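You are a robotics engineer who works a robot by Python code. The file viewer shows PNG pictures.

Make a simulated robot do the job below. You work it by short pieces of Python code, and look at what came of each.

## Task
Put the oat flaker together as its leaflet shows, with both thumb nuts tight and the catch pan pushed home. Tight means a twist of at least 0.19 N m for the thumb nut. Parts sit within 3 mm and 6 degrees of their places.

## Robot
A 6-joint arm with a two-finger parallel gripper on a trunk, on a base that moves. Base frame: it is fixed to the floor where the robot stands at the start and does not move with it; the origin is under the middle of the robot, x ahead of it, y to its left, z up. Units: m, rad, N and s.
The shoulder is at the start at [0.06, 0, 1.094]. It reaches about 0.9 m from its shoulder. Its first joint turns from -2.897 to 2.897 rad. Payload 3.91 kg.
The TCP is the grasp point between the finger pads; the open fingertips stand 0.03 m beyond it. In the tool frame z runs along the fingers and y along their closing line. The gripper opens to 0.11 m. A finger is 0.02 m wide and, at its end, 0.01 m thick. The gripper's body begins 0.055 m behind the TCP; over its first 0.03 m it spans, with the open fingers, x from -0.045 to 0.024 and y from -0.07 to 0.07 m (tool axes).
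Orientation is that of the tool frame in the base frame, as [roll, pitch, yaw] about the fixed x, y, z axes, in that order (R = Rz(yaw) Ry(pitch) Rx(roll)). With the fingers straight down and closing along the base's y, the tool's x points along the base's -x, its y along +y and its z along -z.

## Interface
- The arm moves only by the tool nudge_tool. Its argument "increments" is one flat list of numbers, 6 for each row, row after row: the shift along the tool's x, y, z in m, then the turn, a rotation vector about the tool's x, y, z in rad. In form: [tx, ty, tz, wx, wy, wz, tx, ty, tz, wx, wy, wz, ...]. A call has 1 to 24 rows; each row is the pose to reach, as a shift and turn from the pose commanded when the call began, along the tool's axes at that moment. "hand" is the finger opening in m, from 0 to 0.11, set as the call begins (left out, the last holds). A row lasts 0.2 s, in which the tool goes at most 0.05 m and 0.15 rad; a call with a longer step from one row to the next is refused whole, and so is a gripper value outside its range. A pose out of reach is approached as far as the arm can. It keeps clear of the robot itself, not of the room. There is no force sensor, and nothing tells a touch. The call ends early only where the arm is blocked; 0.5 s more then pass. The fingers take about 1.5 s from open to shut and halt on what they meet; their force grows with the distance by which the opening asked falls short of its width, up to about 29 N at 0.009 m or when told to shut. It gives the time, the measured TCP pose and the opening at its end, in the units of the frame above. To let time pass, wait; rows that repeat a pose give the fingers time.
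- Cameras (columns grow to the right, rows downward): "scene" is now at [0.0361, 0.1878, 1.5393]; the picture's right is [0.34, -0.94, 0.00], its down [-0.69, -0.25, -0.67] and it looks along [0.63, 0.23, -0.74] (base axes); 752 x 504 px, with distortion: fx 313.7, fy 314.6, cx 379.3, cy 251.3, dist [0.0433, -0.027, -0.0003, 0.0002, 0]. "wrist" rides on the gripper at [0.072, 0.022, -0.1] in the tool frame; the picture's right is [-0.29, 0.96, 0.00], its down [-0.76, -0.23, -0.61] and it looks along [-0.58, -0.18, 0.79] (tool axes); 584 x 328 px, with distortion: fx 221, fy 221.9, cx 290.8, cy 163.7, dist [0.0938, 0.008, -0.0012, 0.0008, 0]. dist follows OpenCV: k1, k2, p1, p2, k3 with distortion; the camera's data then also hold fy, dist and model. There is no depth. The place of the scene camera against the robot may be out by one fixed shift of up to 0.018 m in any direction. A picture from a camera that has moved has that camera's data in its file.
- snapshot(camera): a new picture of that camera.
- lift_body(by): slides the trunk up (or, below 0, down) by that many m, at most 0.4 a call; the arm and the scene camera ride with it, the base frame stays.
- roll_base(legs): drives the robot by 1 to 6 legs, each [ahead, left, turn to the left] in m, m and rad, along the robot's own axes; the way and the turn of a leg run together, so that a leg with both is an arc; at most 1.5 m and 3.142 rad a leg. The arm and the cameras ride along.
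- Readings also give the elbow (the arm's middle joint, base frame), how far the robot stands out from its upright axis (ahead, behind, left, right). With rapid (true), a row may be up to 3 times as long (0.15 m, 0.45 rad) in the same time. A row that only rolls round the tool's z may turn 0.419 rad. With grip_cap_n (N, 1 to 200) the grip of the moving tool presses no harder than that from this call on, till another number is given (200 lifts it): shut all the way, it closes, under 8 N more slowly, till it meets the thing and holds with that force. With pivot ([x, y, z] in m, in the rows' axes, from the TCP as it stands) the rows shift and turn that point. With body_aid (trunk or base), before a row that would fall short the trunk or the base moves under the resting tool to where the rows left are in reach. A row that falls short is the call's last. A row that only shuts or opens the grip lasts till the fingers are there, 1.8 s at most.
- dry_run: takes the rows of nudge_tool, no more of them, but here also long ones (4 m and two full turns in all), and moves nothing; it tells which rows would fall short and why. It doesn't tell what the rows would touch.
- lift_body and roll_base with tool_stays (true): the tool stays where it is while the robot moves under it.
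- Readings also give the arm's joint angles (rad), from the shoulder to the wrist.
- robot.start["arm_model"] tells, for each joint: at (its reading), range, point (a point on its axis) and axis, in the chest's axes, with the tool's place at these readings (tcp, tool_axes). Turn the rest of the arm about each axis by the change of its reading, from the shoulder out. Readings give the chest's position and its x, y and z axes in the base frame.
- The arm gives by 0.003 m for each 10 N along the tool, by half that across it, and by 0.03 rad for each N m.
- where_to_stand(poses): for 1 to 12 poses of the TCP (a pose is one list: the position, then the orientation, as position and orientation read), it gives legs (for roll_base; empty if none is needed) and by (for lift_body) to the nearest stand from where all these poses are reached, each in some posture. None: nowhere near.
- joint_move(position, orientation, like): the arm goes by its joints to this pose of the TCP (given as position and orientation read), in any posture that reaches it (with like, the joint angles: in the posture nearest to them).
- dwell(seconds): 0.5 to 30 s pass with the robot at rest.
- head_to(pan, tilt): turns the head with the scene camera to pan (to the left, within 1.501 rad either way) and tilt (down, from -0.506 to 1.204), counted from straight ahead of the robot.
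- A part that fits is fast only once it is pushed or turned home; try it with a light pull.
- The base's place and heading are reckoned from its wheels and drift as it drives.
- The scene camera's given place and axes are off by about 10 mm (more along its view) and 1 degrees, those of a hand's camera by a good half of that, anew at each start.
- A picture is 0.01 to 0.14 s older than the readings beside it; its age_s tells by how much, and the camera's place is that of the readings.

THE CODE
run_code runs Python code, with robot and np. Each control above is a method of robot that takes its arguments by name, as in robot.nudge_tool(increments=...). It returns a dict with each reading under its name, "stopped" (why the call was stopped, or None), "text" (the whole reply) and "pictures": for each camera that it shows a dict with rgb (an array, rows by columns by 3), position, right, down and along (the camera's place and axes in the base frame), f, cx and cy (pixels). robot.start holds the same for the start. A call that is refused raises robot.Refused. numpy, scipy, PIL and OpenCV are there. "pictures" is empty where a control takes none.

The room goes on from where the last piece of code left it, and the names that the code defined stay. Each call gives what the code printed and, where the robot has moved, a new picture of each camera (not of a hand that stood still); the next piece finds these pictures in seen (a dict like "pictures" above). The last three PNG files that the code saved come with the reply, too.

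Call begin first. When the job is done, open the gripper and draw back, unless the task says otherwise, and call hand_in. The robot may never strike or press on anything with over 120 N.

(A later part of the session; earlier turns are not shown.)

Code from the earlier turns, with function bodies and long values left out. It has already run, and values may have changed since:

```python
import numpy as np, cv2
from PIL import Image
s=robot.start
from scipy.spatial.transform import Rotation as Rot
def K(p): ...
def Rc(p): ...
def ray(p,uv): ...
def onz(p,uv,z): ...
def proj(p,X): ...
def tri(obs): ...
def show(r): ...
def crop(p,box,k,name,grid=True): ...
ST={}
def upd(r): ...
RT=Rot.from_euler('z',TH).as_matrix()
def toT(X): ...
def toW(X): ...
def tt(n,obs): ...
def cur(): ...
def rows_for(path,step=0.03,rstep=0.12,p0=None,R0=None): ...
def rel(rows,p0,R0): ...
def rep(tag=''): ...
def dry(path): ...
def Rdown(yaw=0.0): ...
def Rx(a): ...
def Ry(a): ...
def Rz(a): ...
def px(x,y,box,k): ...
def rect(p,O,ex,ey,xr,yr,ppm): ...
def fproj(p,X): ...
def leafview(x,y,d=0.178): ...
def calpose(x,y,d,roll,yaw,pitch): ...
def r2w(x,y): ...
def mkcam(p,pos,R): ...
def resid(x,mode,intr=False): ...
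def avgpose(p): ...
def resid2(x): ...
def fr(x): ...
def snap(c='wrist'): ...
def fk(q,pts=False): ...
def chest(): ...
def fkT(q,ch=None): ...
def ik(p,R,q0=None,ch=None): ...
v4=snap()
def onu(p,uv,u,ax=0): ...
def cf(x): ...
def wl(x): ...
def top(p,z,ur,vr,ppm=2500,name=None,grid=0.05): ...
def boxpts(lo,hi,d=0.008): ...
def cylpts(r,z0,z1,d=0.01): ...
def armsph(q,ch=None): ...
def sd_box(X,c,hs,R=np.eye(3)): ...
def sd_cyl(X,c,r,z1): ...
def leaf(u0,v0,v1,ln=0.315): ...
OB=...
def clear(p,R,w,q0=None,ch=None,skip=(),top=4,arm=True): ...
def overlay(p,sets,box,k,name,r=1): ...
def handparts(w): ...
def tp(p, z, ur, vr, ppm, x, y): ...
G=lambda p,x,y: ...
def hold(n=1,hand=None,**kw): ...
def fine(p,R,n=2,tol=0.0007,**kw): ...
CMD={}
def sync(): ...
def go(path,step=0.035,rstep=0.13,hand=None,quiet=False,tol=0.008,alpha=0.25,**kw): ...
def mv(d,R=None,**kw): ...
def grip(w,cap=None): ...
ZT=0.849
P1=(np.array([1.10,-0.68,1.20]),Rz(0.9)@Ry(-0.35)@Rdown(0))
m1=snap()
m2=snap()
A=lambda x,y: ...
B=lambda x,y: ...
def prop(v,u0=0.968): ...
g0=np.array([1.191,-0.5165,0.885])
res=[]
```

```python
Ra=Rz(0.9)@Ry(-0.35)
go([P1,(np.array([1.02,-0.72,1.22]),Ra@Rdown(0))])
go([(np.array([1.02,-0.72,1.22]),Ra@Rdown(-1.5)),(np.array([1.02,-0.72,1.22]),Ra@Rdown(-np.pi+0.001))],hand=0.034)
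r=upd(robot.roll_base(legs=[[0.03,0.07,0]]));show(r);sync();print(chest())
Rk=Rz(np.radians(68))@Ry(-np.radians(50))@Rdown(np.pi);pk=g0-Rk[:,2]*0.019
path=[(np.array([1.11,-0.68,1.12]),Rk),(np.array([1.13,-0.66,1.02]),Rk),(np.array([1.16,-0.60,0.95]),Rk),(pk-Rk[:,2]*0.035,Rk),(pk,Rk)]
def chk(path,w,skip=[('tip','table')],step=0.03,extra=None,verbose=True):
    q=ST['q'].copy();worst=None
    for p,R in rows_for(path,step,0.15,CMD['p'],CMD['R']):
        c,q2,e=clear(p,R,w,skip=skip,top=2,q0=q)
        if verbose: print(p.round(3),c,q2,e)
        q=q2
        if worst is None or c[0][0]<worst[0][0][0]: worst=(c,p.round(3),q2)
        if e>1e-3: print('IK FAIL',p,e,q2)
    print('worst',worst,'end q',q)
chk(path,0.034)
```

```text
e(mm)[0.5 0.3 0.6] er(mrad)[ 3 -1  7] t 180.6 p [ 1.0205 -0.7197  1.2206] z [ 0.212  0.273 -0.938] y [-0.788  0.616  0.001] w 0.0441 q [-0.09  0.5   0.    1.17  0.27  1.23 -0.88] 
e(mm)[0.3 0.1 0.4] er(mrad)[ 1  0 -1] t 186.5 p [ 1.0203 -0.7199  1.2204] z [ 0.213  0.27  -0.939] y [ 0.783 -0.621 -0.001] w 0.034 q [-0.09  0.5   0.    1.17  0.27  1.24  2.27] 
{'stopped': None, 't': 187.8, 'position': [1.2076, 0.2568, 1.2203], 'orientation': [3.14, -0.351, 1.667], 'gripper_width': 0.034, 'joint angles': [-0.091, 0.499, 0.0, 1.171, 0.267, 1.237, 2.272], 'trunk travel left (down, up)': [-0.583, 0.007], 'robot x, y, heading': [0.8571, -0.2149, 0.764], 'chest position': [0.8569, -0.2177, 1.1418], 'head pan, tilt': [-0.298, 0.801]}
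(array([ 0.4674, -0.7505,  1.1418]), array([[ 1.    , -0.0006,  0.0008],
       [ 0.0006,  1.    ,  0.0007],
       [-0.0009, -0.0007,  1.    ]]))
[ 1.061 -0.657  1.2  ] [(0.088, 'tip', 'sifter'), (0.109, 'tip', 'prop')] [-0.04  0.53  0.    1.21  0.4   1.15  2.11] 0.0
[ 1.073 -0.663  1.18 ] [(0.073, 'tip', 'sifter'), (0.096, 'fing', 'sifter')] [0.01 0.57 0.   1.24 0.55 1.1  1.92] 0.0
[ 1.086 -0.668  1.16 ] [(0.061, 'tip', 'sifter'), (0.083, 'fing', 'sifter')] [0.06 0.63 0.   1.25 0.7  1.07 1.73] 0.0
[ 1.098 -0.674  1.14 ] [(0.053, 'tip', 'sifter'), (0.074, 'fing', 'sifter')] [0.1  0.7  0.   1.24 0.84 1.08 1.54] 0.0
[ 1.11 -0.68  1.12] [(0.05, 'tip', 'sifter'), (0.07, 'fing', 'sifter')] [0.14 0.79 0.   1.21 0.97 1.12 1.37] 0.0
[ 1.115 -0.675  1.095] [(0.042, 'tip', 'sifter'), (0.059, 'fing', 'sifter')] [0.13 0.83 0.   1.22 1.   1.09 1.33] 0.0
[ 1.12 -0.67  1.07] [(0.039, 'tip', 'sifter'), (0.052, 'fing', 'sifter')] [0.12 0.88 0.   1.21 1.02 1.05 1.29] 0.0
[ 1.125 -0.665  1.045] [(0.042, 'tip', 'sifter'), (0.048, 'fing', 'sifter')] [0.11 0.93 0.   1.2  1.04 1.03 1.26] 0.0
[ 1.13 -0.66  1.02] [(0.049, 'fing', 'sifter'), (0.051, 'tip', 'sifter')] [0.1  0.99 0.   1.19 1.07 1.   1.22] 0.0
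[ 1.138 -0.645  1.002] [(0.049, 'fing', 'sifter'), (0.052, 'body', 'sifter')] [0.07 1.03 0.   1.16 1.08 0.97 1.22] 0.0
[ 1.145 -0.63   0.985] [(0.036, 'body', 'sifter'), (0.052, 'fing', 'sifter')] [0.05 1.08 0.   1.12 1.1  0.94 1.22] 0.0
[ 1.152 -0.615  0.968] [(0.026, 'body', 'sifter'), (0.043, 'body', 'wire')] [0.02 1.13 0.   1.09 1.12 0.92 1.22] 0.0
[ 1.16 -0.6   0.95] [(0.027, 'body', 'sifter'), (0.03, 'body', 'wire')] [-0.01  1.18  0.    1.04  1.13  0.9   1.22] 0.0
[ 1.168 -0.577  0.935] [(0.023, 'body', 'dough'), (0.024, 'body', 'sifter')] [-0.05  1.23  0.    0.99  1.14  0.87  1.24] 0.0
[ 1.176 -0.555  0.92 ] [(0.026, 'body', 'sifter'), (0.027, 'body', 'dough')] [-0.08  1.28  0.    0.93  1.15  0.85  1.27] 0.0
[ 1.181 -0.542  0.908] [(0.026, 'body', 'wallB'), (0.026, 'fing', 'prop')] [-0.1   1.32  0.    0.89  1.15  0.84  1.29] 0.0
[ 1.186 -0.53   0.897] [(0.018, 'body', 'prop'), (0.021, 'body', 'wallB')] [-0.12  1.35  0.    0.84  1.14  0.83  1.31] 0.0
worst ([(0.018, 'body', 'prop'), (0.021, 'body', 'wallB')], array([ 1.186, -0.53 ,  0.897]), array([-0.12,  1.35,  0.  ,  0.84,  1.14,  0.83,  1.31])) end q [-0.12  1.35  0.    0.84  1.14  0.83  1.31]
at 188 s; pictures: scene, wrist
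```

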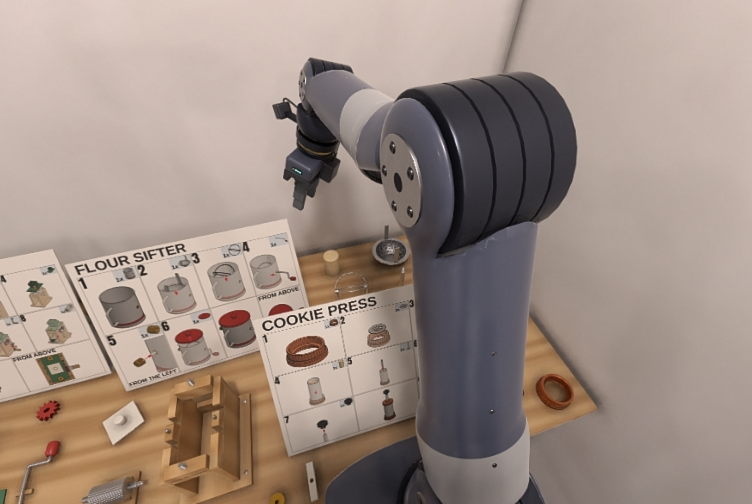

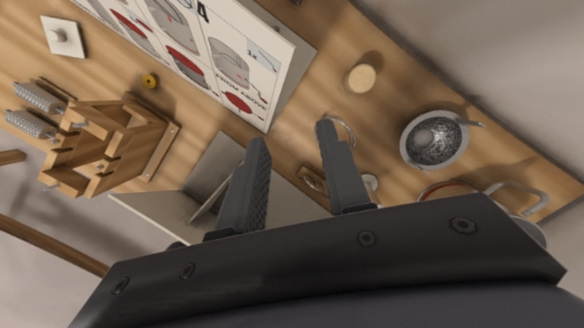

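```python
go(path[:2],step=0.025,alpha=0.6);m3=snap()
go((np.array([1.155,-0.615,0.975]),Rk),step=0.015,alpha=0.5);m4=snap()
Image.fromarray(np.hstack([crop(k,(210,20,380,200),5,None) for k in(m3,m4)])).save('a.png')
print(fproj(m3,np.array([1.1912,-0.5166,0.8992])),fproj(m4,np.array([1.1912,-0.5166,0.8992])))
```

```text
e(mm)[ 0.5 -0.3  0.4] er(mrad)[3 3 6] t 190.3 p [ 1.1305 -0.6603  1.0204] z [ 0.28   0.714 -0.642] y [ 0.929 -0.369 -0.004] w 0.034 q [0.1  0.99 0.   1.19 1.07 1.   1.22] 
e(mm)[-1.4  0.4 -0.7] er(mrad)[ 0 -1 -3] t 191.8 p [ 1.1536 -0.6146  0.9743] z [ 0.29   0.709 -0.643] y [ 0.926 -0.377  0.001] w 0.034 q [0.02 1.11 0.   1.09 1.11 0.92 1.23] 
[[291.7733  61.4329]] [[285.3576  79.5776]]
at 192 s; pictures: scene, wrist, a.png
```

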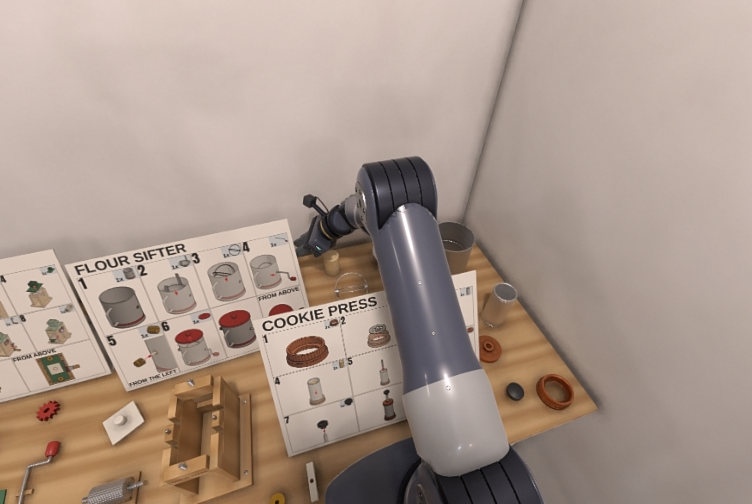

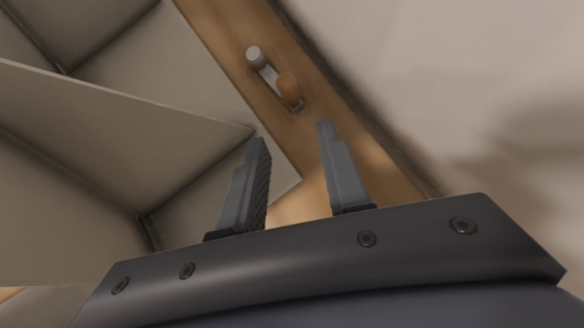

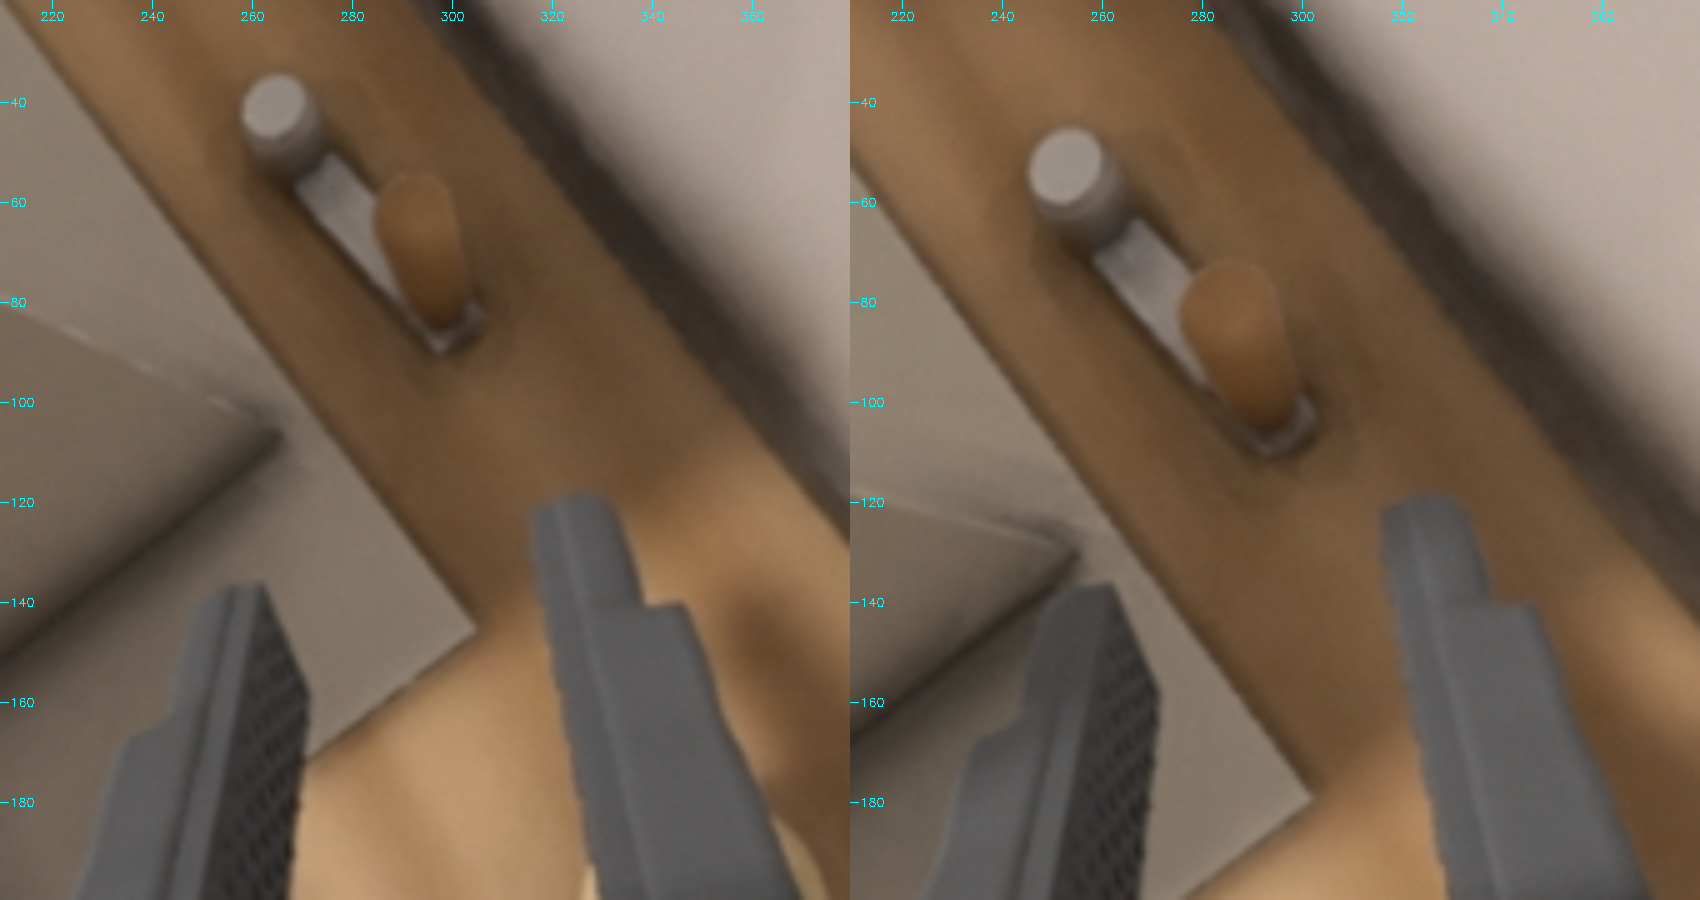

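```python
g0=np.array([1.1915,-0.5165,0.885]);pk=g0-Rk[:,2]*0.017
go([(np.array([1.162,-0.595,0.952]),Rk),(pk-Rk[:,2]*0.035,Rk)],step=0.012,hand=0.038,alpha=0.5);m5=snap()
go((pk,Rk),step=0.007,alpha=0);m6=snap()
Image.fromarray(np.hstack([crop(k,(210,40,380,220),5,None) for k in(m5,m6)])).save('a.png')
```

```text
e(mm)[ 1.1 -0.4 -0.6] er(mrad)[-2  0 -4] t 193.7 p [ 1.1777 -0.5538  0.9178] z [ 0.29   0.708 -0.644] y [ 0.926 -0.379  0.   ] w 0.0384 q [-0.09  1.28  0.    0.93  1.15  0.84  1.27] 
e(mm)[-1.   0.2 -0.8] er(mrad)[-2  0 -4] t 195.1 p [ 1.1856 -0.5284  0.8951] z [ 0.29   0.708 -0.644] y [ 0.926 -0.379  0.   ] w 0.0384 q [-0.13  1.35  0.    0.85  1.15  0.82  1.3 ]
at 195 s; pictures: scene, wrist, a.png
```

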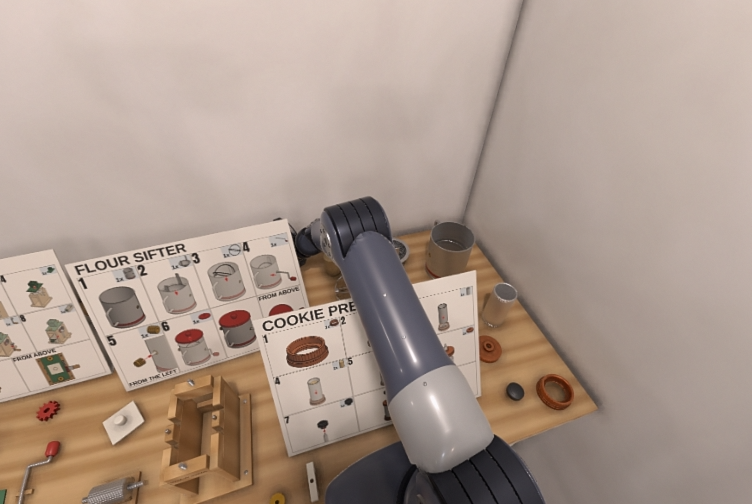

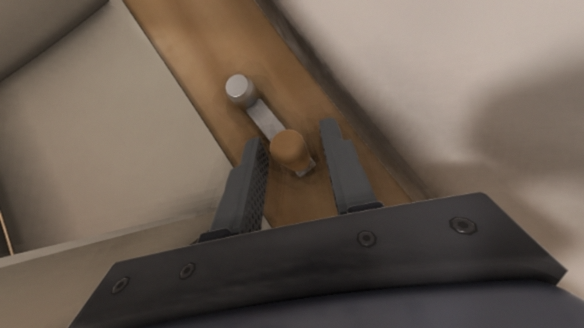

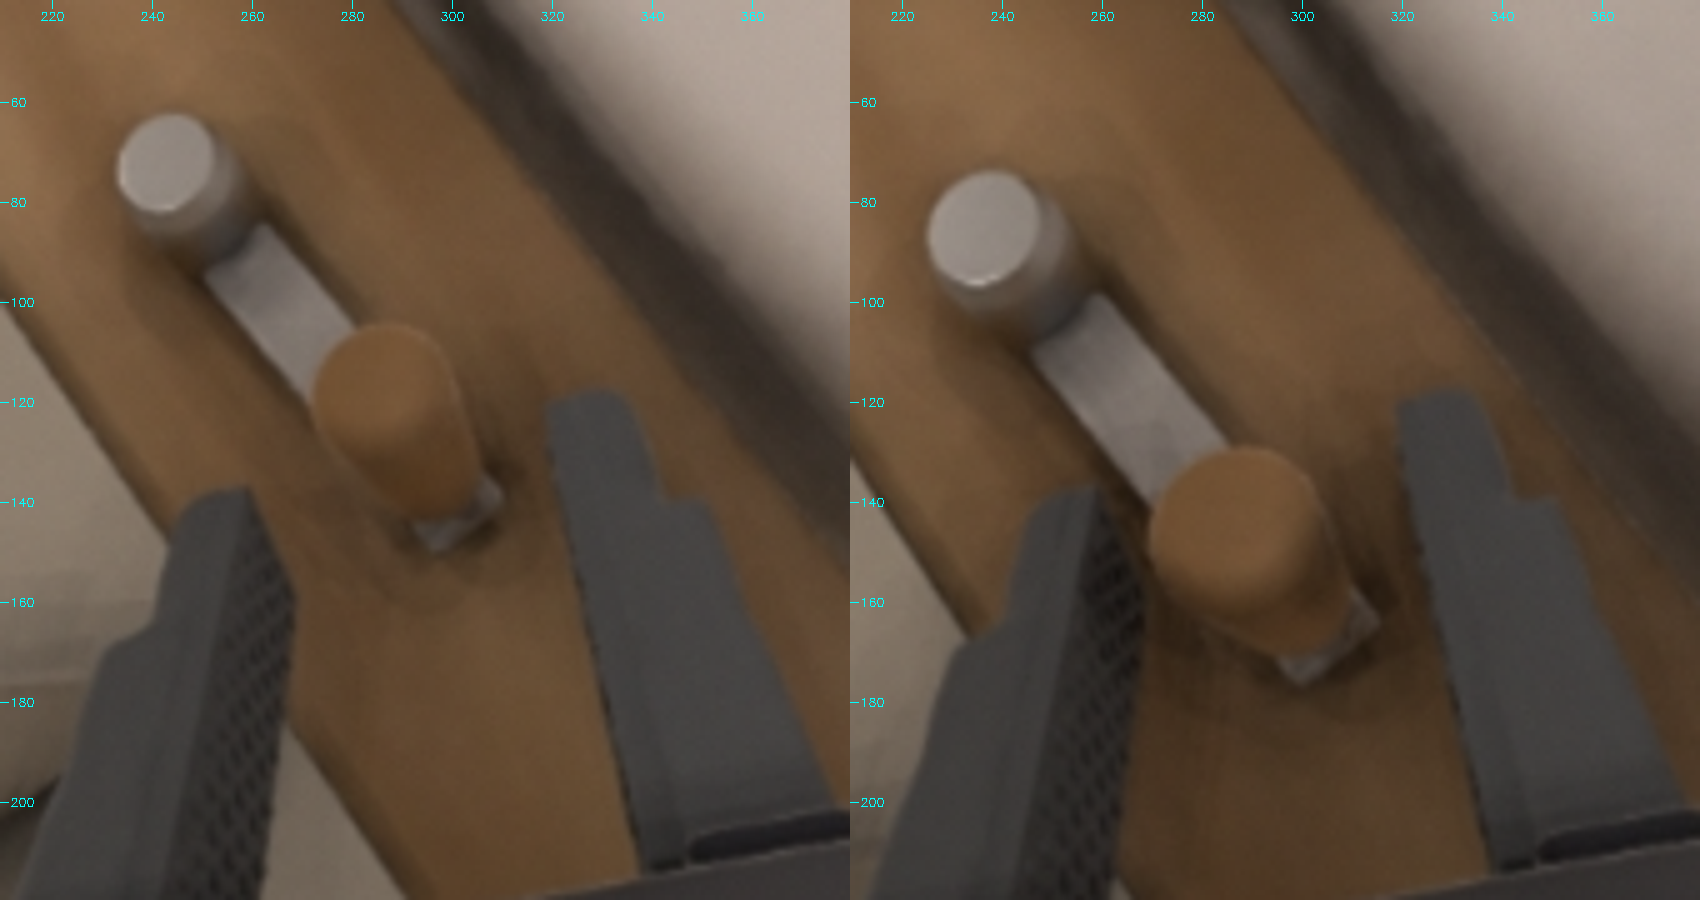

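```python
grip(0.0,cap=200);m7=snap()
go((CMD['p']+[-0.002,-0.006,0.014],Rk),step=0.006,alpha=0);m8=snap()
Image.fromarray(np.hstack([crop(k,(210,40,380,220),5,None) for k in(m7,m8)])).save('a.png')
out=[(np.array([1.175,-0.556,0.925]),Rk),(np.array([1.162,-0.595,0.955]),Rk),(np.array([1.15,-0.63,0.99]),Rk),(np.array([1.13,-0.70,1.06]),Rk),(np.array([1.10,-0.74,1.16]),Rk),(np.array([1.02,-0.74,1.23]),Rk)]
chk(out,0.02,verbose=False)
```

```text
grip 0.0194 None
e(mm)[-2.   1.  -1.6] er(mrad)[-2  3  3] t 197.2 p [ 1.1826 -0.5335  0.9083] z [ 0.283  0.71  -0.645] y [ 0.928 -0.372 -0.002] w 0.0194 q [-0.12  1.32  0.    0.87  1.13  0.83  1.31] 
worst ([(0.022, 'body', 'sifter'), (0.029, 'body', 'dough')], array([ 1.168, -0.576,  0.94 ]), array([-0.05,  1.22,  0.  ,  0.99,  1.14,  0.87,  1.25])) end q [0.3  0.47 0.   1.37 0.9  1.34 1.41]
at 197 s; pictures: scene, wrist, a.png
```

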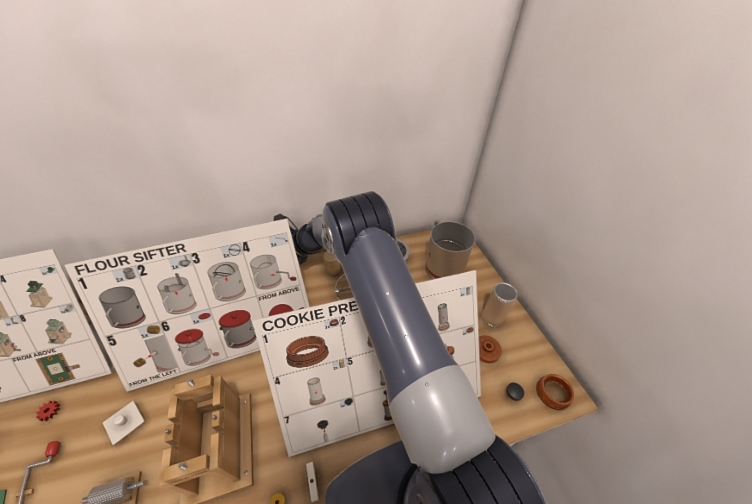

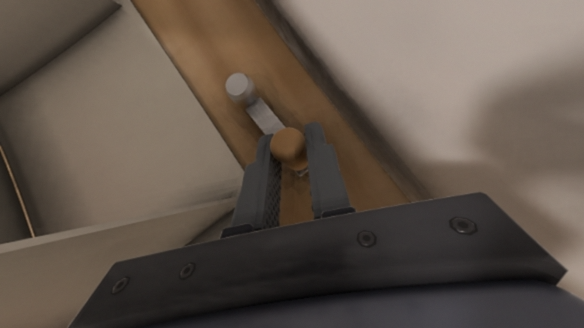

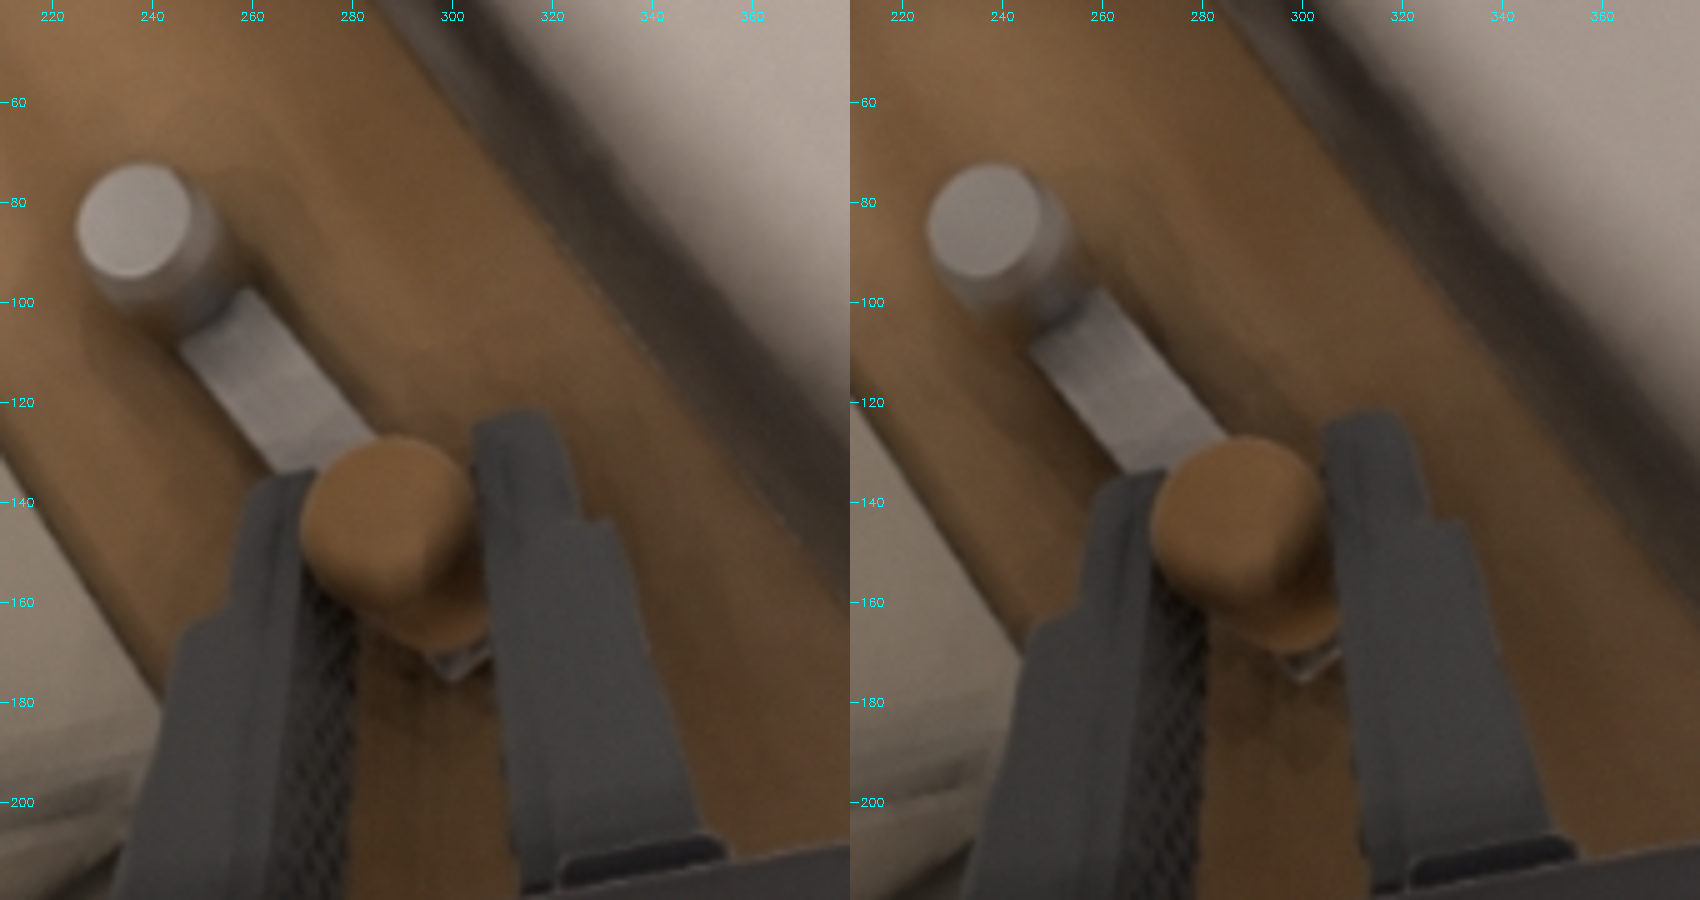

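```python
go(out[:3],step=0.012,alpha=0.3);go(out[3:],step=0.02,alpha=0.5);m9=snap()
r=upd(robot.roll_base(legs=[[-0.19,0.0,0]]));show(r);sync();print(chest())
```

```text
e(mm)[-0.5 -0.8  0.5] er(mrad)[-2  3  3] t 200.2 p [ 1.1495 -0.6308  0.9905] z [ 0.283  0.71  -0.645] y [ 0.928 -0.372 -0.002] w 0.0194 q [0.05 1.08 0.   1.11 1.09 0.96 1.24] 
e(mm)[-0.9 -1.3  0.5] er(mrad)[-2  3  3] t 204.3 p [ 1.0191 -0.7413  1.2305] z [ 0.283  0.71  -0.645] y [ 0.928 -0.372 -0.002] w 0.0194 q [0.3  0.47 0.   1.37 0.9  1.34 1.41] 
{'stopped': None, 't': 205.9, 'position': [1.1091, 0.0374, 1.2293], 'orientation': [-3.139, -0.87, 1.953], 'gripper_width': 0.0194, 'joint angles': [0.304, 0.469, 0.0, 1.37, 0.899, 1.34, 1.412], 'trunk travel left (down, up)': [-0.583, 0.007], 'robot x, y, heading': [0.7186, -0.3559, 0.767], 'chest position': [0.7178, -0.3516, 1.1429], 'head pan, tilt': [-0.298, 0.801]}
(array([ 0.2743, -0.7507,  1.1429]), array([[ 1.    , -0.0005,  0.0012],
       [ 0.0005,  1.    ,  0.0002],
       [-0.0012, -0.0002,  1.    ]]))
at 206 s; pictures: scene, wrist
```

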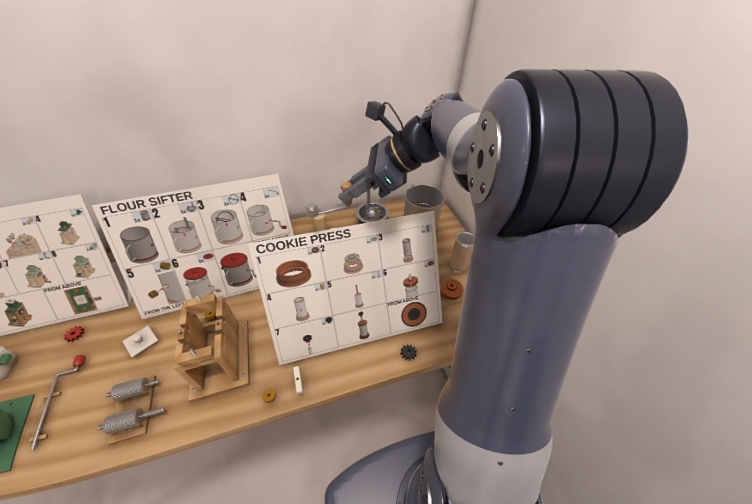

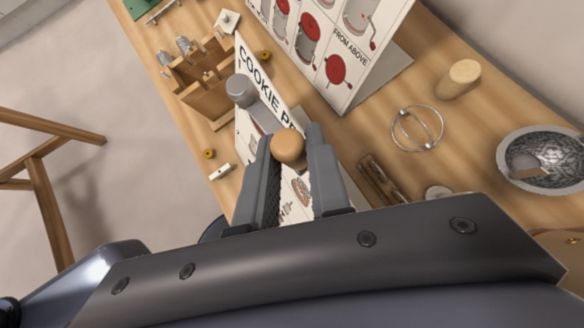

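```python
m10=snap()
print([onz(m10,u,0) for u in [(104,141),(68,260)]], [onz(v4,(231,224),0)], onz(s['pictures']['wrist'],(125,76),0)@RT)
r=upd(robot.roll_base(legs=[[0.0,0.47,0]]));show(r);sync();print(chest());rep()
sc=snap('scene');print(sc['position'])
```

```text
[array([-0.3502,  0.5931,  0.    ]), array([-0.8721, -0.049 ,  0.    ])] [array([-0.3542,  0.5871,  0.    ])] [-0.3451 -1.0884  0.    ]
{'stopped': None, 't': 208.8, 'position': [0.7866, 0.3739, 1.2304], 'orientation': [-3.139, -0.87, 1.953], 'gripper_width': 0.0194, 'joint angles': [0.304, 0.469, 0.0, 1.37, 0.899, 1.34, 1.412], 'trunk travel left (down, up)': [-0.583, 0.007], 'robot x, y, heading': [0.3923, -0.0187, 0.768], 'chest position': [0.3955, -0.0158, 1.1422], 'head pan, tilt': [-0.298, 0.801]}
(array([ 0.2744, -0.2853,  1.1422]), array([[ 1.    , -0.0002,  0.0008],
       [ 0.0002,  1.    , -0.0001],
       [-0.0007,  0.0001,  1.    ]]))
 t 208.8 p [ 0.8264 -0.275   1.2304] z [ 0.283  0.71  -0.645] y [ 0.928 -0.372 -0.002] w 0.0194 q [0.3  0.47 0.   1.37 0.9  1.34 1.41] 
[ 0.3142 -0.1626  1.5909]
at 209 s; pictures: scene, wrist
```

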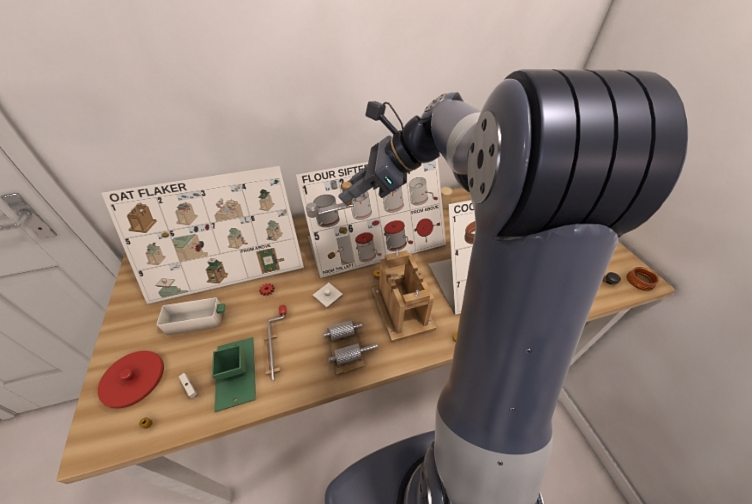

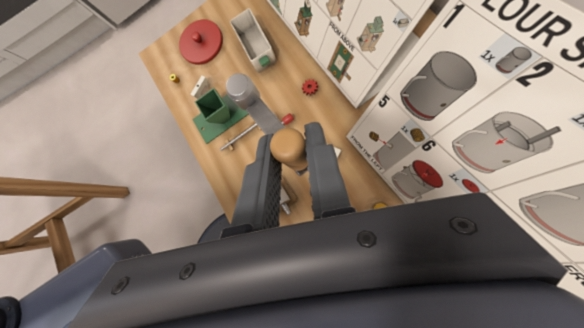

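```python
hub_t=m7['tR'].T@(np.array([1.185,-0.440,0.849])-m7['tp']);bore_t=m7['tR'].T@np.array([0,0,-1.]);print(hub_t,bore_t)
def align(a,b):
    v=np.cross(a,b);s_=np.linalg.norm(v);return Rot.from_rotvec(v/s_*np.arctan2(s_,a@b)).as_matrix()
hc=sc['position']
for H in([0.52,-0.17,1.58],[0.55,-0.15,1.62]):
  H=np.array(H);bw=(hc-H)/np.linalg.norm(hc-H)
  for roll in(-60,-30,0,30,60):
    R=Rot.from_rotvec(bw*np.radians(roll)).as_matrix()@align(CMD['R']@bore_t,bw)@CMD['R'];p=H-R@hub_t
    q,e=ik(p,R);print(H,roll,p,R[:,2].round(2),q.round(2),round(e,4),fkT(q)[2][[2,4]].round(2).tolist())
```

```text
[ 0.0178 -0.0347  0.0923] [-0.7647  0.0008  0.6444]
[ 0.52 -0.17  1.58] -60 [ 0.5601 -0.2117  1.4981] [-0.6   0.61  0.53] [-0.03 -0.01  0.    1.72  2.2   2.01  3.  ] 0.1262 [[0.3, -0.29, 1.51], [0.63, -0.28, 1.43]]
[ 0.52 -0.17  1.58] -30 [ 0.5605 -0.2461  1.5288] [-0.61  0.77  0.17] [0.07 0.02 0.   1.6  1.78 2.01 3.  ] 0.1646 [[0.31, -0.28, 1.51], [0.64, -0.31, 1.46]]
[ 0.52 -0.17  1.58] 0 [ 0.5623 -0.2606  1.5726] [-0.63  0.74 -0.22] [0.13 0.02 0.   1.46 1.33 2.01 3.  ] 0.2264 [[0.31, -0.28, 1.51], [0.64, -0.33, 1.51]]
[ 0.52 -0.17  1.58] 30 [ 0.565  -0.2512  1.6178] [-0.66  0.52 -0.55] [ 0.13 -0.02  0.    1.32  0.83  2.01  3.  ] 0.2869 [[0.3, -0.28, 1.51], [0.63, -0.32, 1.57]]
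[ 0.52 -0.17  1.58] 60 [ 0.5679 -0.2205  1.6521] [-0.68  0.16 -0.72] [ 0.03 -0.06  0.    1.19  0.26  2.01  3.  ] 0.3346 [[0.28, -0.28, 1.5], [0.6, -0.29, 1.62]]
[ 0.55 -0.15  1.62] -60 [ 0.6072 -0.1942  1.5505] [-0.73  0.59  0.36] [-0.07  0.19  0.    1.32  2.12  2.01  3.  ] 0.128 [[0.37, -0.28, 1.51], [0.71, -0.26, 1.5]]
[ 0.55 -0.15  1.62] -30 [ 0.6048 -0.2259  1.584 ] [-0.69  0.73 -0.01] [0.04 0.14 0.   1.28 1.71 2.01 3.  ] 0.1711 [[0.35, -0.29, 1.51], [0.69, -0.3, 1.53]]
[ 0.55 -0.15  1.62] 0 [ 0.5998 -0.2366  1.6286] [-0.64  0.66 -0.4 ] [0.09 0.08 0.   1.19 1.27 2.01 3.  ] 0.2327 [[0.33, -0.29, 1.51], [0.66, -0.32, 1.58]]
[ 0.55 -0.15  1.62] 30 [ 0.5937 -0.2234  1.6724] [-0.59  0.41 -0.7 ] [0.07 0.01 0.   1.07 0.75 2.01 3.  ] 0.2899 [[0.31, -0.28, 1.51], [0.62, -0.3, 1.64]]
[ 0.55 -0.15  1.62] 60 [ 0.5881 -0.19    1.7037] [-0.55  0.04 -0.83] [-0.08 -0.03  0.    0.96  0.14  2.01  3.  ] 0.3336 [[0.29, -0.29, 1.51], [0.58, -0.26, 1.68]]
at 209 s; pictures: none, as the robot has not moved
```

```python
res=[]
for H in([0.55,-0.12,1.50],[0.55,-0.25,1.50],[0.5,-0.0,1.45]):
  H=np.array(H);bw=(hc-H)/np.linalg.norm(hc-H)
  for roll in range(-180,180,30):
    R=Rot.from_rotvec(bw*np.radians(roll)).as_matrix()@align(CMD['R']@bore_t,bw)@CMD['R'];p=H-R@hub_t
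    for q0 in([0,0,0,1.5,1.5,1.5,1.5],[0,0,0,1.5,1.5,1.5,-1.5],[0,0,0,1.5,-1.5,1.5,0],[0,0,0,1.5,0,-1.5,0]):
        q,e=ik(p,R,q0)
        if e<1e-4: res.append((np.abs(q-ST['q']).sum(),H,roll,p,R,q))
res.sort(key=lambda x:x[0])
for x in res[:10]: print(round(x[0],2),x[1],x[2],x[3],x[4][:,2].round(2),x[5].round(2))
```

```text
at 209 s; pictures: none, as the robot has not moved
```

```python
Rp=Rz(np.radians(-68-10))@m7['tR']
gt=m7['tR'].T@(np.array([1.1915,-0.5165,0.849])-m7['tp'])  # foot of grip in tool
pp=np.array([0.70,-0.115,ZT])-Rp@gt;print(pp,pp+Rp@hub_t)
path=[(np.array([0.76,-0.2,1.2]),Rz(np.radians(-40))@m7['tR']),(pp+[0,0,0.12],Rp)]
chk(path+[(pp,Rp)],0.02,verbose=False)
go(path,alpha=0.7);m11=snap()
top(m11,ZT,(0.6,0.95),(-0.3,0.1),3000,'a.png',0.05)
```

```text
[ 0.6866 -0.1129  0.8948] [ 0.7735 -0.0927  0.849 ]
IK FAIL [ 0.6866 -0.1129  0.8948] 0.009 [-0.79  0.98  0.    2.06  1.06 -0.81  3.  ]
worst ([(0.034, 'fing', 'table'), (0.047, 'body', 'table')], array([ 0.687, -0.113,  0.895]), array([-0.79,  0.98,  0.  ,  2.06,  1.06, -0.81,  3.  ])) end q [-0.79  0.98  0.    2.06  1.06 -0.81  3.  ]
e(mm)[ 0.3  1.5 -2.1] er(mrad)[-3  2  5] t 212.7 p [ 0.6869 -0.1115  1.0127] z [ 0.753 -0.129 -0.646] y [-0.167 -0.986  0.002] w 0.0194 q [-0.78  0.57  0.    2.15  1.35 -0.7   2.6 ]
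at 213 s; pictures: scene, wrist, a.png
```

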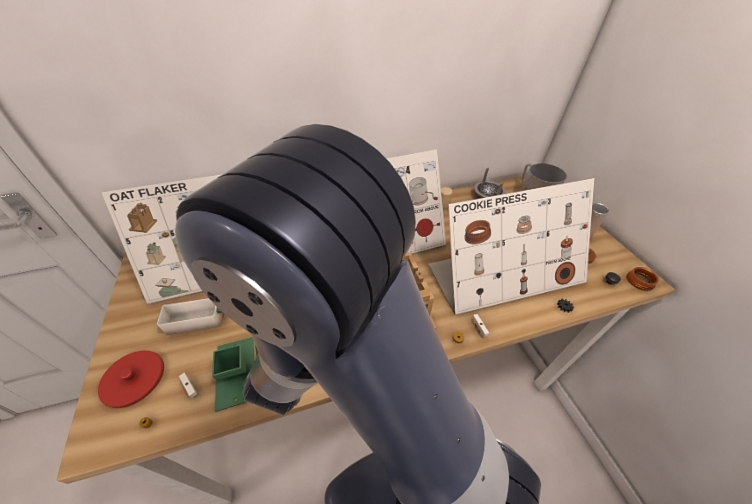

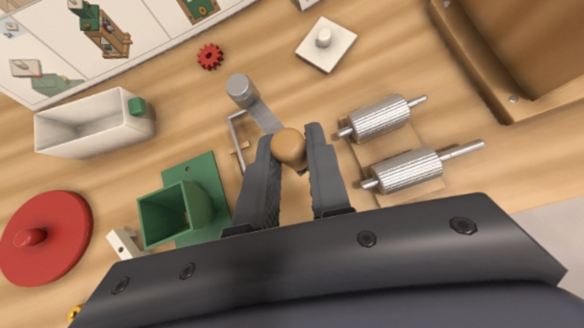

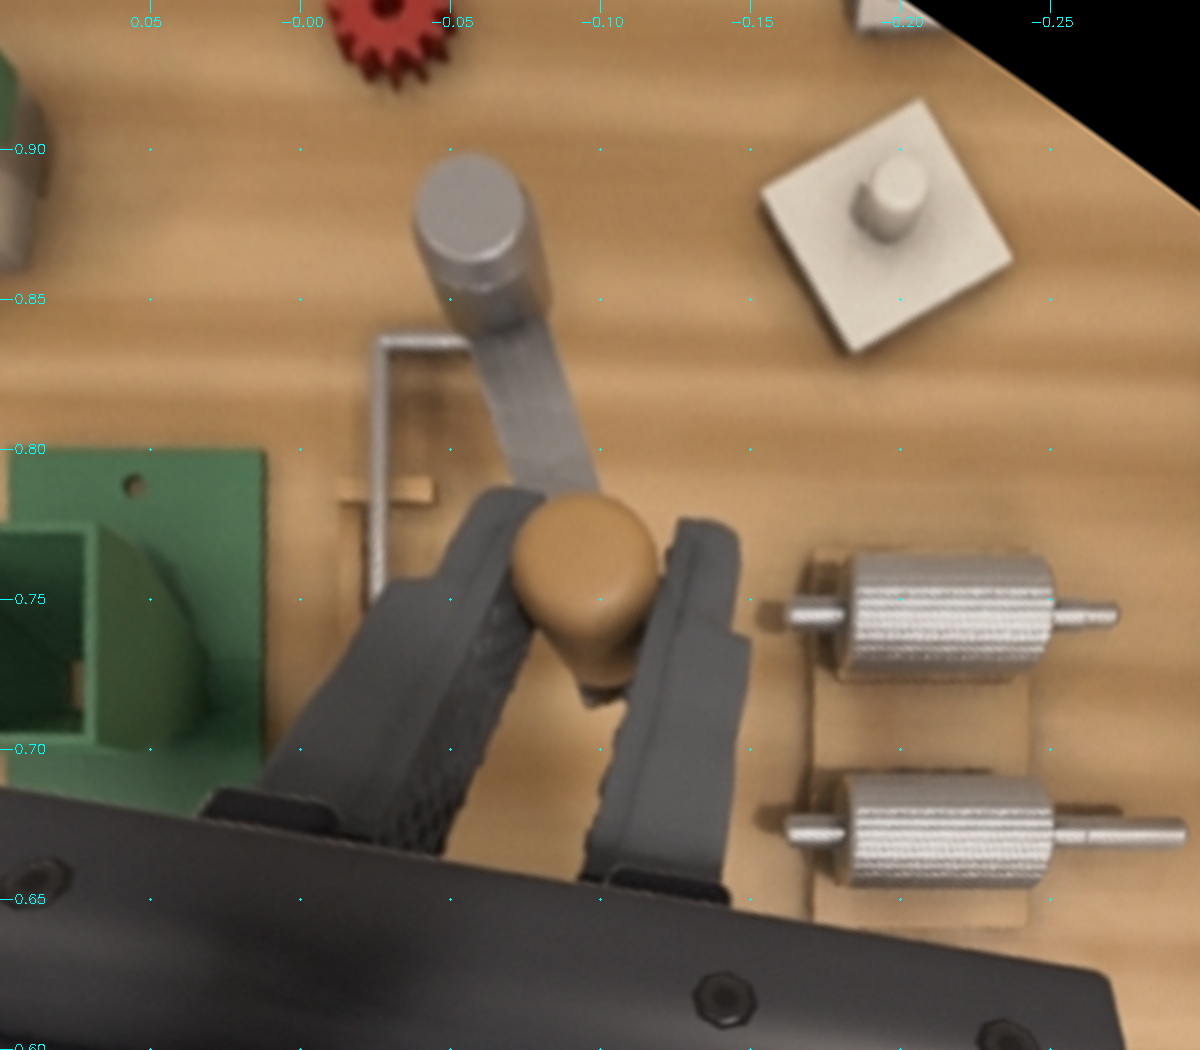

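```python
Rp=Rz(np.radians(-68))@m7['tR'];pp=np.array([0.70,-0.118,ZT])-Rp@gt
chk([(pp+[0,0,0.02],Rp),(pp,Rp)],0.02,verbose=False)
go((pp+[0,0,0.015],Rp),step=0.025,alpha=0.8);go((pp,Rp),step=0.004,alpha=0);m12=snap()
grip(0.04);m13=snap()
go([(CMD['p']-Rp[:,2]*0.04,Rp),(CMD['p']+[0,0,0.13],Rp)],step=0.02);m14=snap()
```

```text
IK FAIL [ 0.6866 -0.1167  0.9395] 0.0025 [-0.73  0.83  0.    2.18  0.87 -0.78  3.  ]
IK FAIL [ 0.6865 -0.1183  0.9148] 0.0153 [-0.72  0.9   0.    2.15  0.82 -0.78  3.  ]
IK FAIL [ 0.6865 -0.1183  0.8948] 0.0225 [-0.72  0.96  0.    2.11  0.83 -0.8   3.  ]
worst ([(0.034, 'fing', 'table'), (0.047, 'body', 'table')], array([ 0.686, -0.118,  0.895]), array([-0.72,  0.96,  0.  ,  2.11,  0.83, -0.8 ,  3.  ])) end q [-0.72  0.96  0.    2.11  0.83 -0.8   3.  ]
SHORT t 214.0 p [ 0.6882 -0.1163  0.9375] z [ 0.763 -0.039 -0.645] y [-0.052 -0.999 -0.   ] w 0.0194 q [-0.73  0.84  0.    2.17  0.86 -0.78  3.02] 
t: 214.0
position: [0.577, 0.3927, 0.9375]
orientation: [-3.141, -0.87, 0.713]
gripper_width: 0.0194
joint angles: [-0.726, 0.843, 0.0, 2.171, 0.864, -0.782, 3.016]
elbow: [0.4582, 0.2789, 1.4074]
out of reach, approached as far as the arm can: row 4 (row 4: joint 6 at its end (1 is at the shoulder); short by 0.008 m and 0.017 rad)
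joints allow a turn about the tool's z of: [0.0, -5.934]
trunk travel left (down, up): [-0.583, 0.007]
robot x, y, heading: [0.3923, -0.0187, 0.768]
stands out: [0.445, 0.296, 0.296, 0.296]
chest position: [0.3947, -0.0139, 1.1422]
chest axes: [[0.7212, 0.6927, -0.0005], [-0.6927, 0.7212, -0.001], [-0.0004, 0.0011, 1.0]]
head pan, tilt: [-0.298, 0.801]
Traceback (most recent call last):
  File "code60", line 4, in <module>
    go((pp+[0,0,0.015],Rp),step=0.025,alpha=0.8);go((pp,Rp),step=0.004,alpha=0);m12=snap()
    ~~^^^^^^^^^^^^^^^^^^^^^^^^^^^^^^^^^^^^^^^^^^
  File "code34", line 13, in go
    rep('SHORT');print(r['text']);sync();raise RuntimeError('short')
                                         ^^^^^^^^^^^^^^^^^^^^^^^^^^^
RuntimeError: short
at 214 s; pictures: scene, wrist
```

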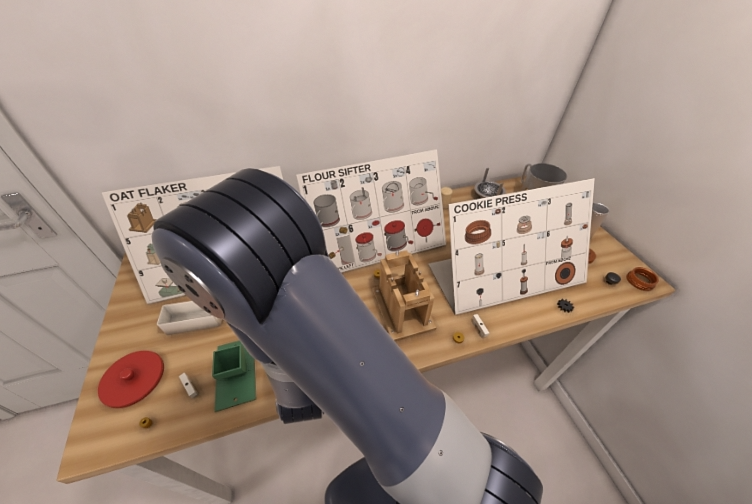

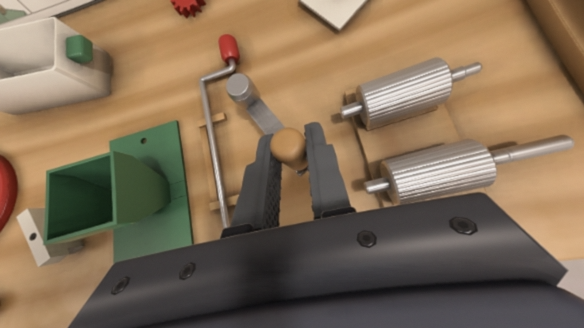

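```python
def chk(path,w,skip=[('tip','table')],step=0.03,verbose=False,need=0.004):
    if isinstance(path,tuple): path=[path]
    q=ST['q'].copy();worst=None;fail=False
    for p,R in rows_for(path,step,0.15,CMD['p'],CMD['R']):
        c,q2,e=clear(p,R,w,skip=skip,top=2,q0=q)
        if verbose: print(p.round(3),c,q2,e)
        if np.abs(q2-q).max()>0.7: print('joint jump',q.round(2),q2);fail=True
        q=q2
        if worst is None or c[0][0]<worst[0][0][0]: worst=(c,p.round(3),q2)
        if e>1e-3: print('IK FAIL',p,e,q2);fail=True
    print('worst',worst,'end q',q)
    if fail or worst[0][0][0]<need: raise RuntimeError('check failed')
Rp=Rz(np.radians(-68-24))@m7['tR'];pp=np.array([0.705,-0.10,ZT])-Rp@gt;print(pp+Rp@hub_t)
chk([(pp+[0,0,0.04],Rp),(pp,Rp)],0.02)
go([(pp+[0,0,0.04],Rp),(pp+[0,0,0.015],Rp)],step=0.02,alpha=0.8);go((pp,Rp),step=0.004,alpha=0);m12=snap()
grip(0.04);m13=snap()
go([(CMD['p']-Rp[:,2]*0.04,Rp),(CMD['p']+[0,0,0.13],Rp)],step=0.02);m14=snap()
```

```text
[ 0.7817 -0.0962  0.849 ]
worst ([(0.034, 'fing', 'table'), (0.047, 'body', 'table')], array([ 0.693, -0.095,  0.895]), array([-0.87,  1.01,  0.  ,  1.93,  1.46, -0.83,  2.87])) end q [-0.87  1.01  0.    1.93  1.46 -0.83  2.87]
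e(mm)[0.1 1.4 0.9] er(mrad)[-10  -2   2] t 215.3 p [ 0.6926 -0.0934  0.9107] z [ 0.701 -0.314 -0.64 ] y [-0.403 -0.915  0.007] w 0.0194 q [-0.87  0.96  0.    1.94  1.5  -0.83  2.82] 
e(mm)[ 0.6 -1.5  0.4] er(mrad)[0 0 4] t 216.3 p [ 0.6932 -0.0963  0.8952] z [ 0.7   -0.306 -0.645] y [-0.401 -0.916 -0.001] w 0.0194 q [-0.86  1.    0.    1.93  1.45 -0.83  2.88] 
grip 0.0403 None
e(mm)[ 0.7  0.3 -0.8] er(mrad)[0 1 5] t 219.6 p [ 0.6933 -0.0944  1.024 ] z [ 0.701 -0.306 -0.645] y [-0.4   -0.917 -0.   ] w 0.0403 q [-0.86  0.6   0.    1.99  1.77 -0.84  2.41]
at 220 s; pictures: scene, wrist
```

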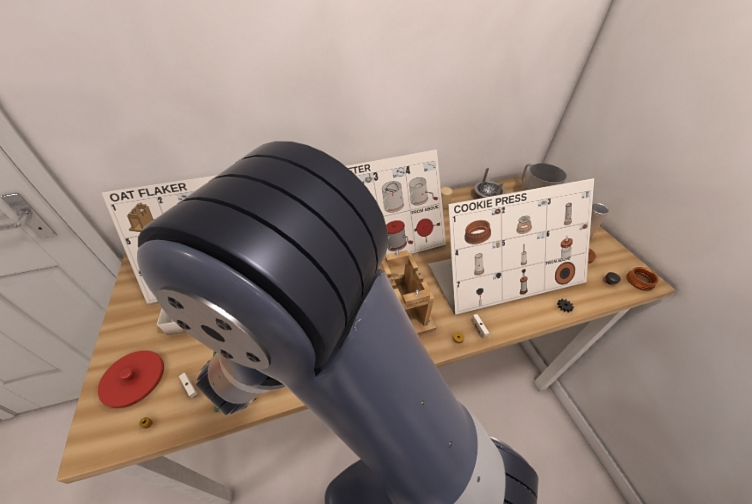

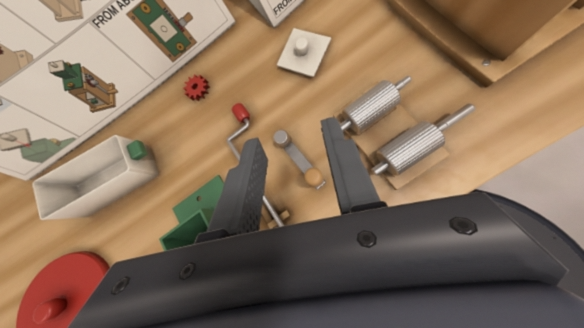

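```python
path=[(np.array([0.70,-0.11,1.08]),Rz(np.radians(-78))@m7['tR']),(np.array([0.76,-0.2,1.2]),Rz(np.radians(-40))@m7['tR']),(np.array([0.80,-0.27,1.22]),Rk),(np.array([0.76,-0.28,1.2]),Rdown(np.radians(68-180)))]
chk(path,0.04)
go(path,alpha=0.7)
path=[(np.array([0.74,-0.26,1.15]),Rdown(0))];chk(path,0.11);go(path,hand=0.11,alpha=0.8);f1=snap()
top(f1,ZT,(0.6,1.0),(-0.6,0.1),2400,'a.png',0.05)
```

```text
joint jump [-0.41  0.14  0.    2.11  1.75 -0.19  1.55] [-0.29  0.1   0.    2.08  2.86 -0.09  0.29]
IK FAIL [ 0.74 -0.17  1.16] 0.0039 [-0.29  0.1   0.    2.08  2.86 -0.09  0.29]
IK FAIL [ 0.75  -0.185  1.18 ] 0.0366 [-0.29  0.08  0.    2.06  2.86 -0.11  0.22]
IK FAIL [ 0.76 -0.2   1.2 ] 0.0696 [-0.29  0.07  0.    2.03  2.86 -0.14  0.15]
IK FAIL [ 0.768 -0.214  1.204] 0.1052 [-0.28  0.08  0.    2.03  2.86 -0.11  0.06]
IK FAIL [ 0.776 -0.228  1.208] 0.1409 [-0.28  0.09  0.    2.02  2.86 -0.1  -0.03]
IK FAIL [ 0.784 -0.242  1.212] 0.1766 [-0.28  0.11  0.    2.01  2.86 -0.11 -0.12]
IK FAIL [ 0.792 -0.256  1.216] 0.2119 [-0.28  0.12  0.    2.    2.86 -0.13 -0.22]
IK FAIL [ 0.8  -0.27  1.22] 0.2467 [-0.28  0.13  0.    1.97  2.86 -0.18 -0.34]
IK FAIL [ 0.7933 -0.2717  1.2167] 0.2307 [-0.27  0.14  0.    1.87  2.86 -0.45 -0.48]
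IK FAIL [ 0.7867 -0.2733  1.2133] 0.2092 [-0.24  0.18  0.    1.76  2.86 -0.7  -0.62]
IK FAIL [ 0.78  -0.275  1.21 ] 0.1826 [-0.21  0.22  0.    1.65  2.86 -0.92 -0.75]
IK FAIL [ 0.7733 -0.2767  1.2067] 0.1517 [-0.18  0.27  0.    1.56  2.86 -1.1  -0.86]
IK FAIL [ 0.7667 -0.2783  1.2033] 0.1179 [-0.15  0.31  0.    1.49  2.86 -1.23 -0.94]
IK FAIL [ 0.76 -0.28  1.2 ] 0.0821 [-0.14  0.35  0.    1.44  2.86 -1.34 -0.99]
worst ([(0.166, 'tip', 'frame'), (0.189, 'fing', 'frame')], array([ 0.76, -0.28,  1.2 ]), array([-0.14,  0.35,  0.  ,  1.44,  2.86, -1.34, -0.99])) end q [-0.14  0.35  0.    1.44  2.86 -1.34 -0.99]
Traceback (most recent call last):
  File "code62", line 3, in <module>
    chk(path,0.04)
    ~~~^^^^^^^^^^^
  File "code61", line 13, in chk
    if fail or worst[0][0][0]<need: raise RuntimeError('check failed')
                                    ^^^^^^^^^^^^^^^^^^^^^^^^^^^^^^^^^^
RuntimeError: check failed
at 220 s; pictures: none, as the robot has not moved
```

```python
def jmove(p,R,like):
    Rw=RT@R
    r=upd(robot.joint_move(position=[float(x) for x in toW(p)],orientation=[float(x) for x in Rot.from_matrix(Rw).as_euler('xyz')],like=[float(x) for x in like]));sync();rep();return r
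path=[(np.array([0.70,-0.10,1.2]),Rp)];chk(path,0.04);go(path)
q,e=ik(np.array([0.72,-0.2,1.2]),Rdown(0),[0,0.2,0,1.6,0,1.3,0]);print(q,e)
jmove(np.array([0.72,-0.2,1.2]),Rdown(0),q)
go((np.array([0.72,-0.26,1.15]),Rdown(0)),hand=0.11,alpha=0.8);hold(3);f1=snap()
top(f1,ZT,(0.6,1.0),(-0.6,0.1),2400,'a.png',0.05)
```

```text
worst ([(0.193, 'fing', 'table'), (0.206, 'body', 'table')], array([ 0.694, -0.096,  1.054]), array([-0.86,  0.52,  0.  ,  1.98,  1.85, -0.86,  2.29])) end q [-0.84  0.2   0.    1.82  2.15 -1.05  1.75]
e(mm)[ 0.2 -1.9  0.8] er(mrad)[1 3 5] t 221.3 p [ 0.7002 -0.1019  1.2008] z [ 0.699 -0.305 -0.646] y [-0.4   -0.917 -0.   ] w 0.0403 q [-0.83  0.19  0.    1.82  2.15 -1.05  1.74] 
[-0.2132  0.2787  0.      1.4905  0.0008  1.3725  0.2135] 2.5722779505598345e-12
 t 225.0 p [ 0.7219 -0.1995  1.1995] z [-0.003  0.001 -1.   ] y [-0.001  1.     0.001] w 0.0403 q [-0.21  0.28  0.    1.49  0.    1.38  0.21] 
e(mm)[-1.4  0.5  0.2] er(mrad)[-1  0  1] t 226.1 p [ 0.7186 -0.2595  1.1502] z [ 0.    -0.001 -1.   ] y [-0.001  1.    -0.001] w 0.1091 q [-0.06  0.3   0.    1.62  0.    1.22  0.06]
at 227 s; pictures: scene, wrist, a.png
```

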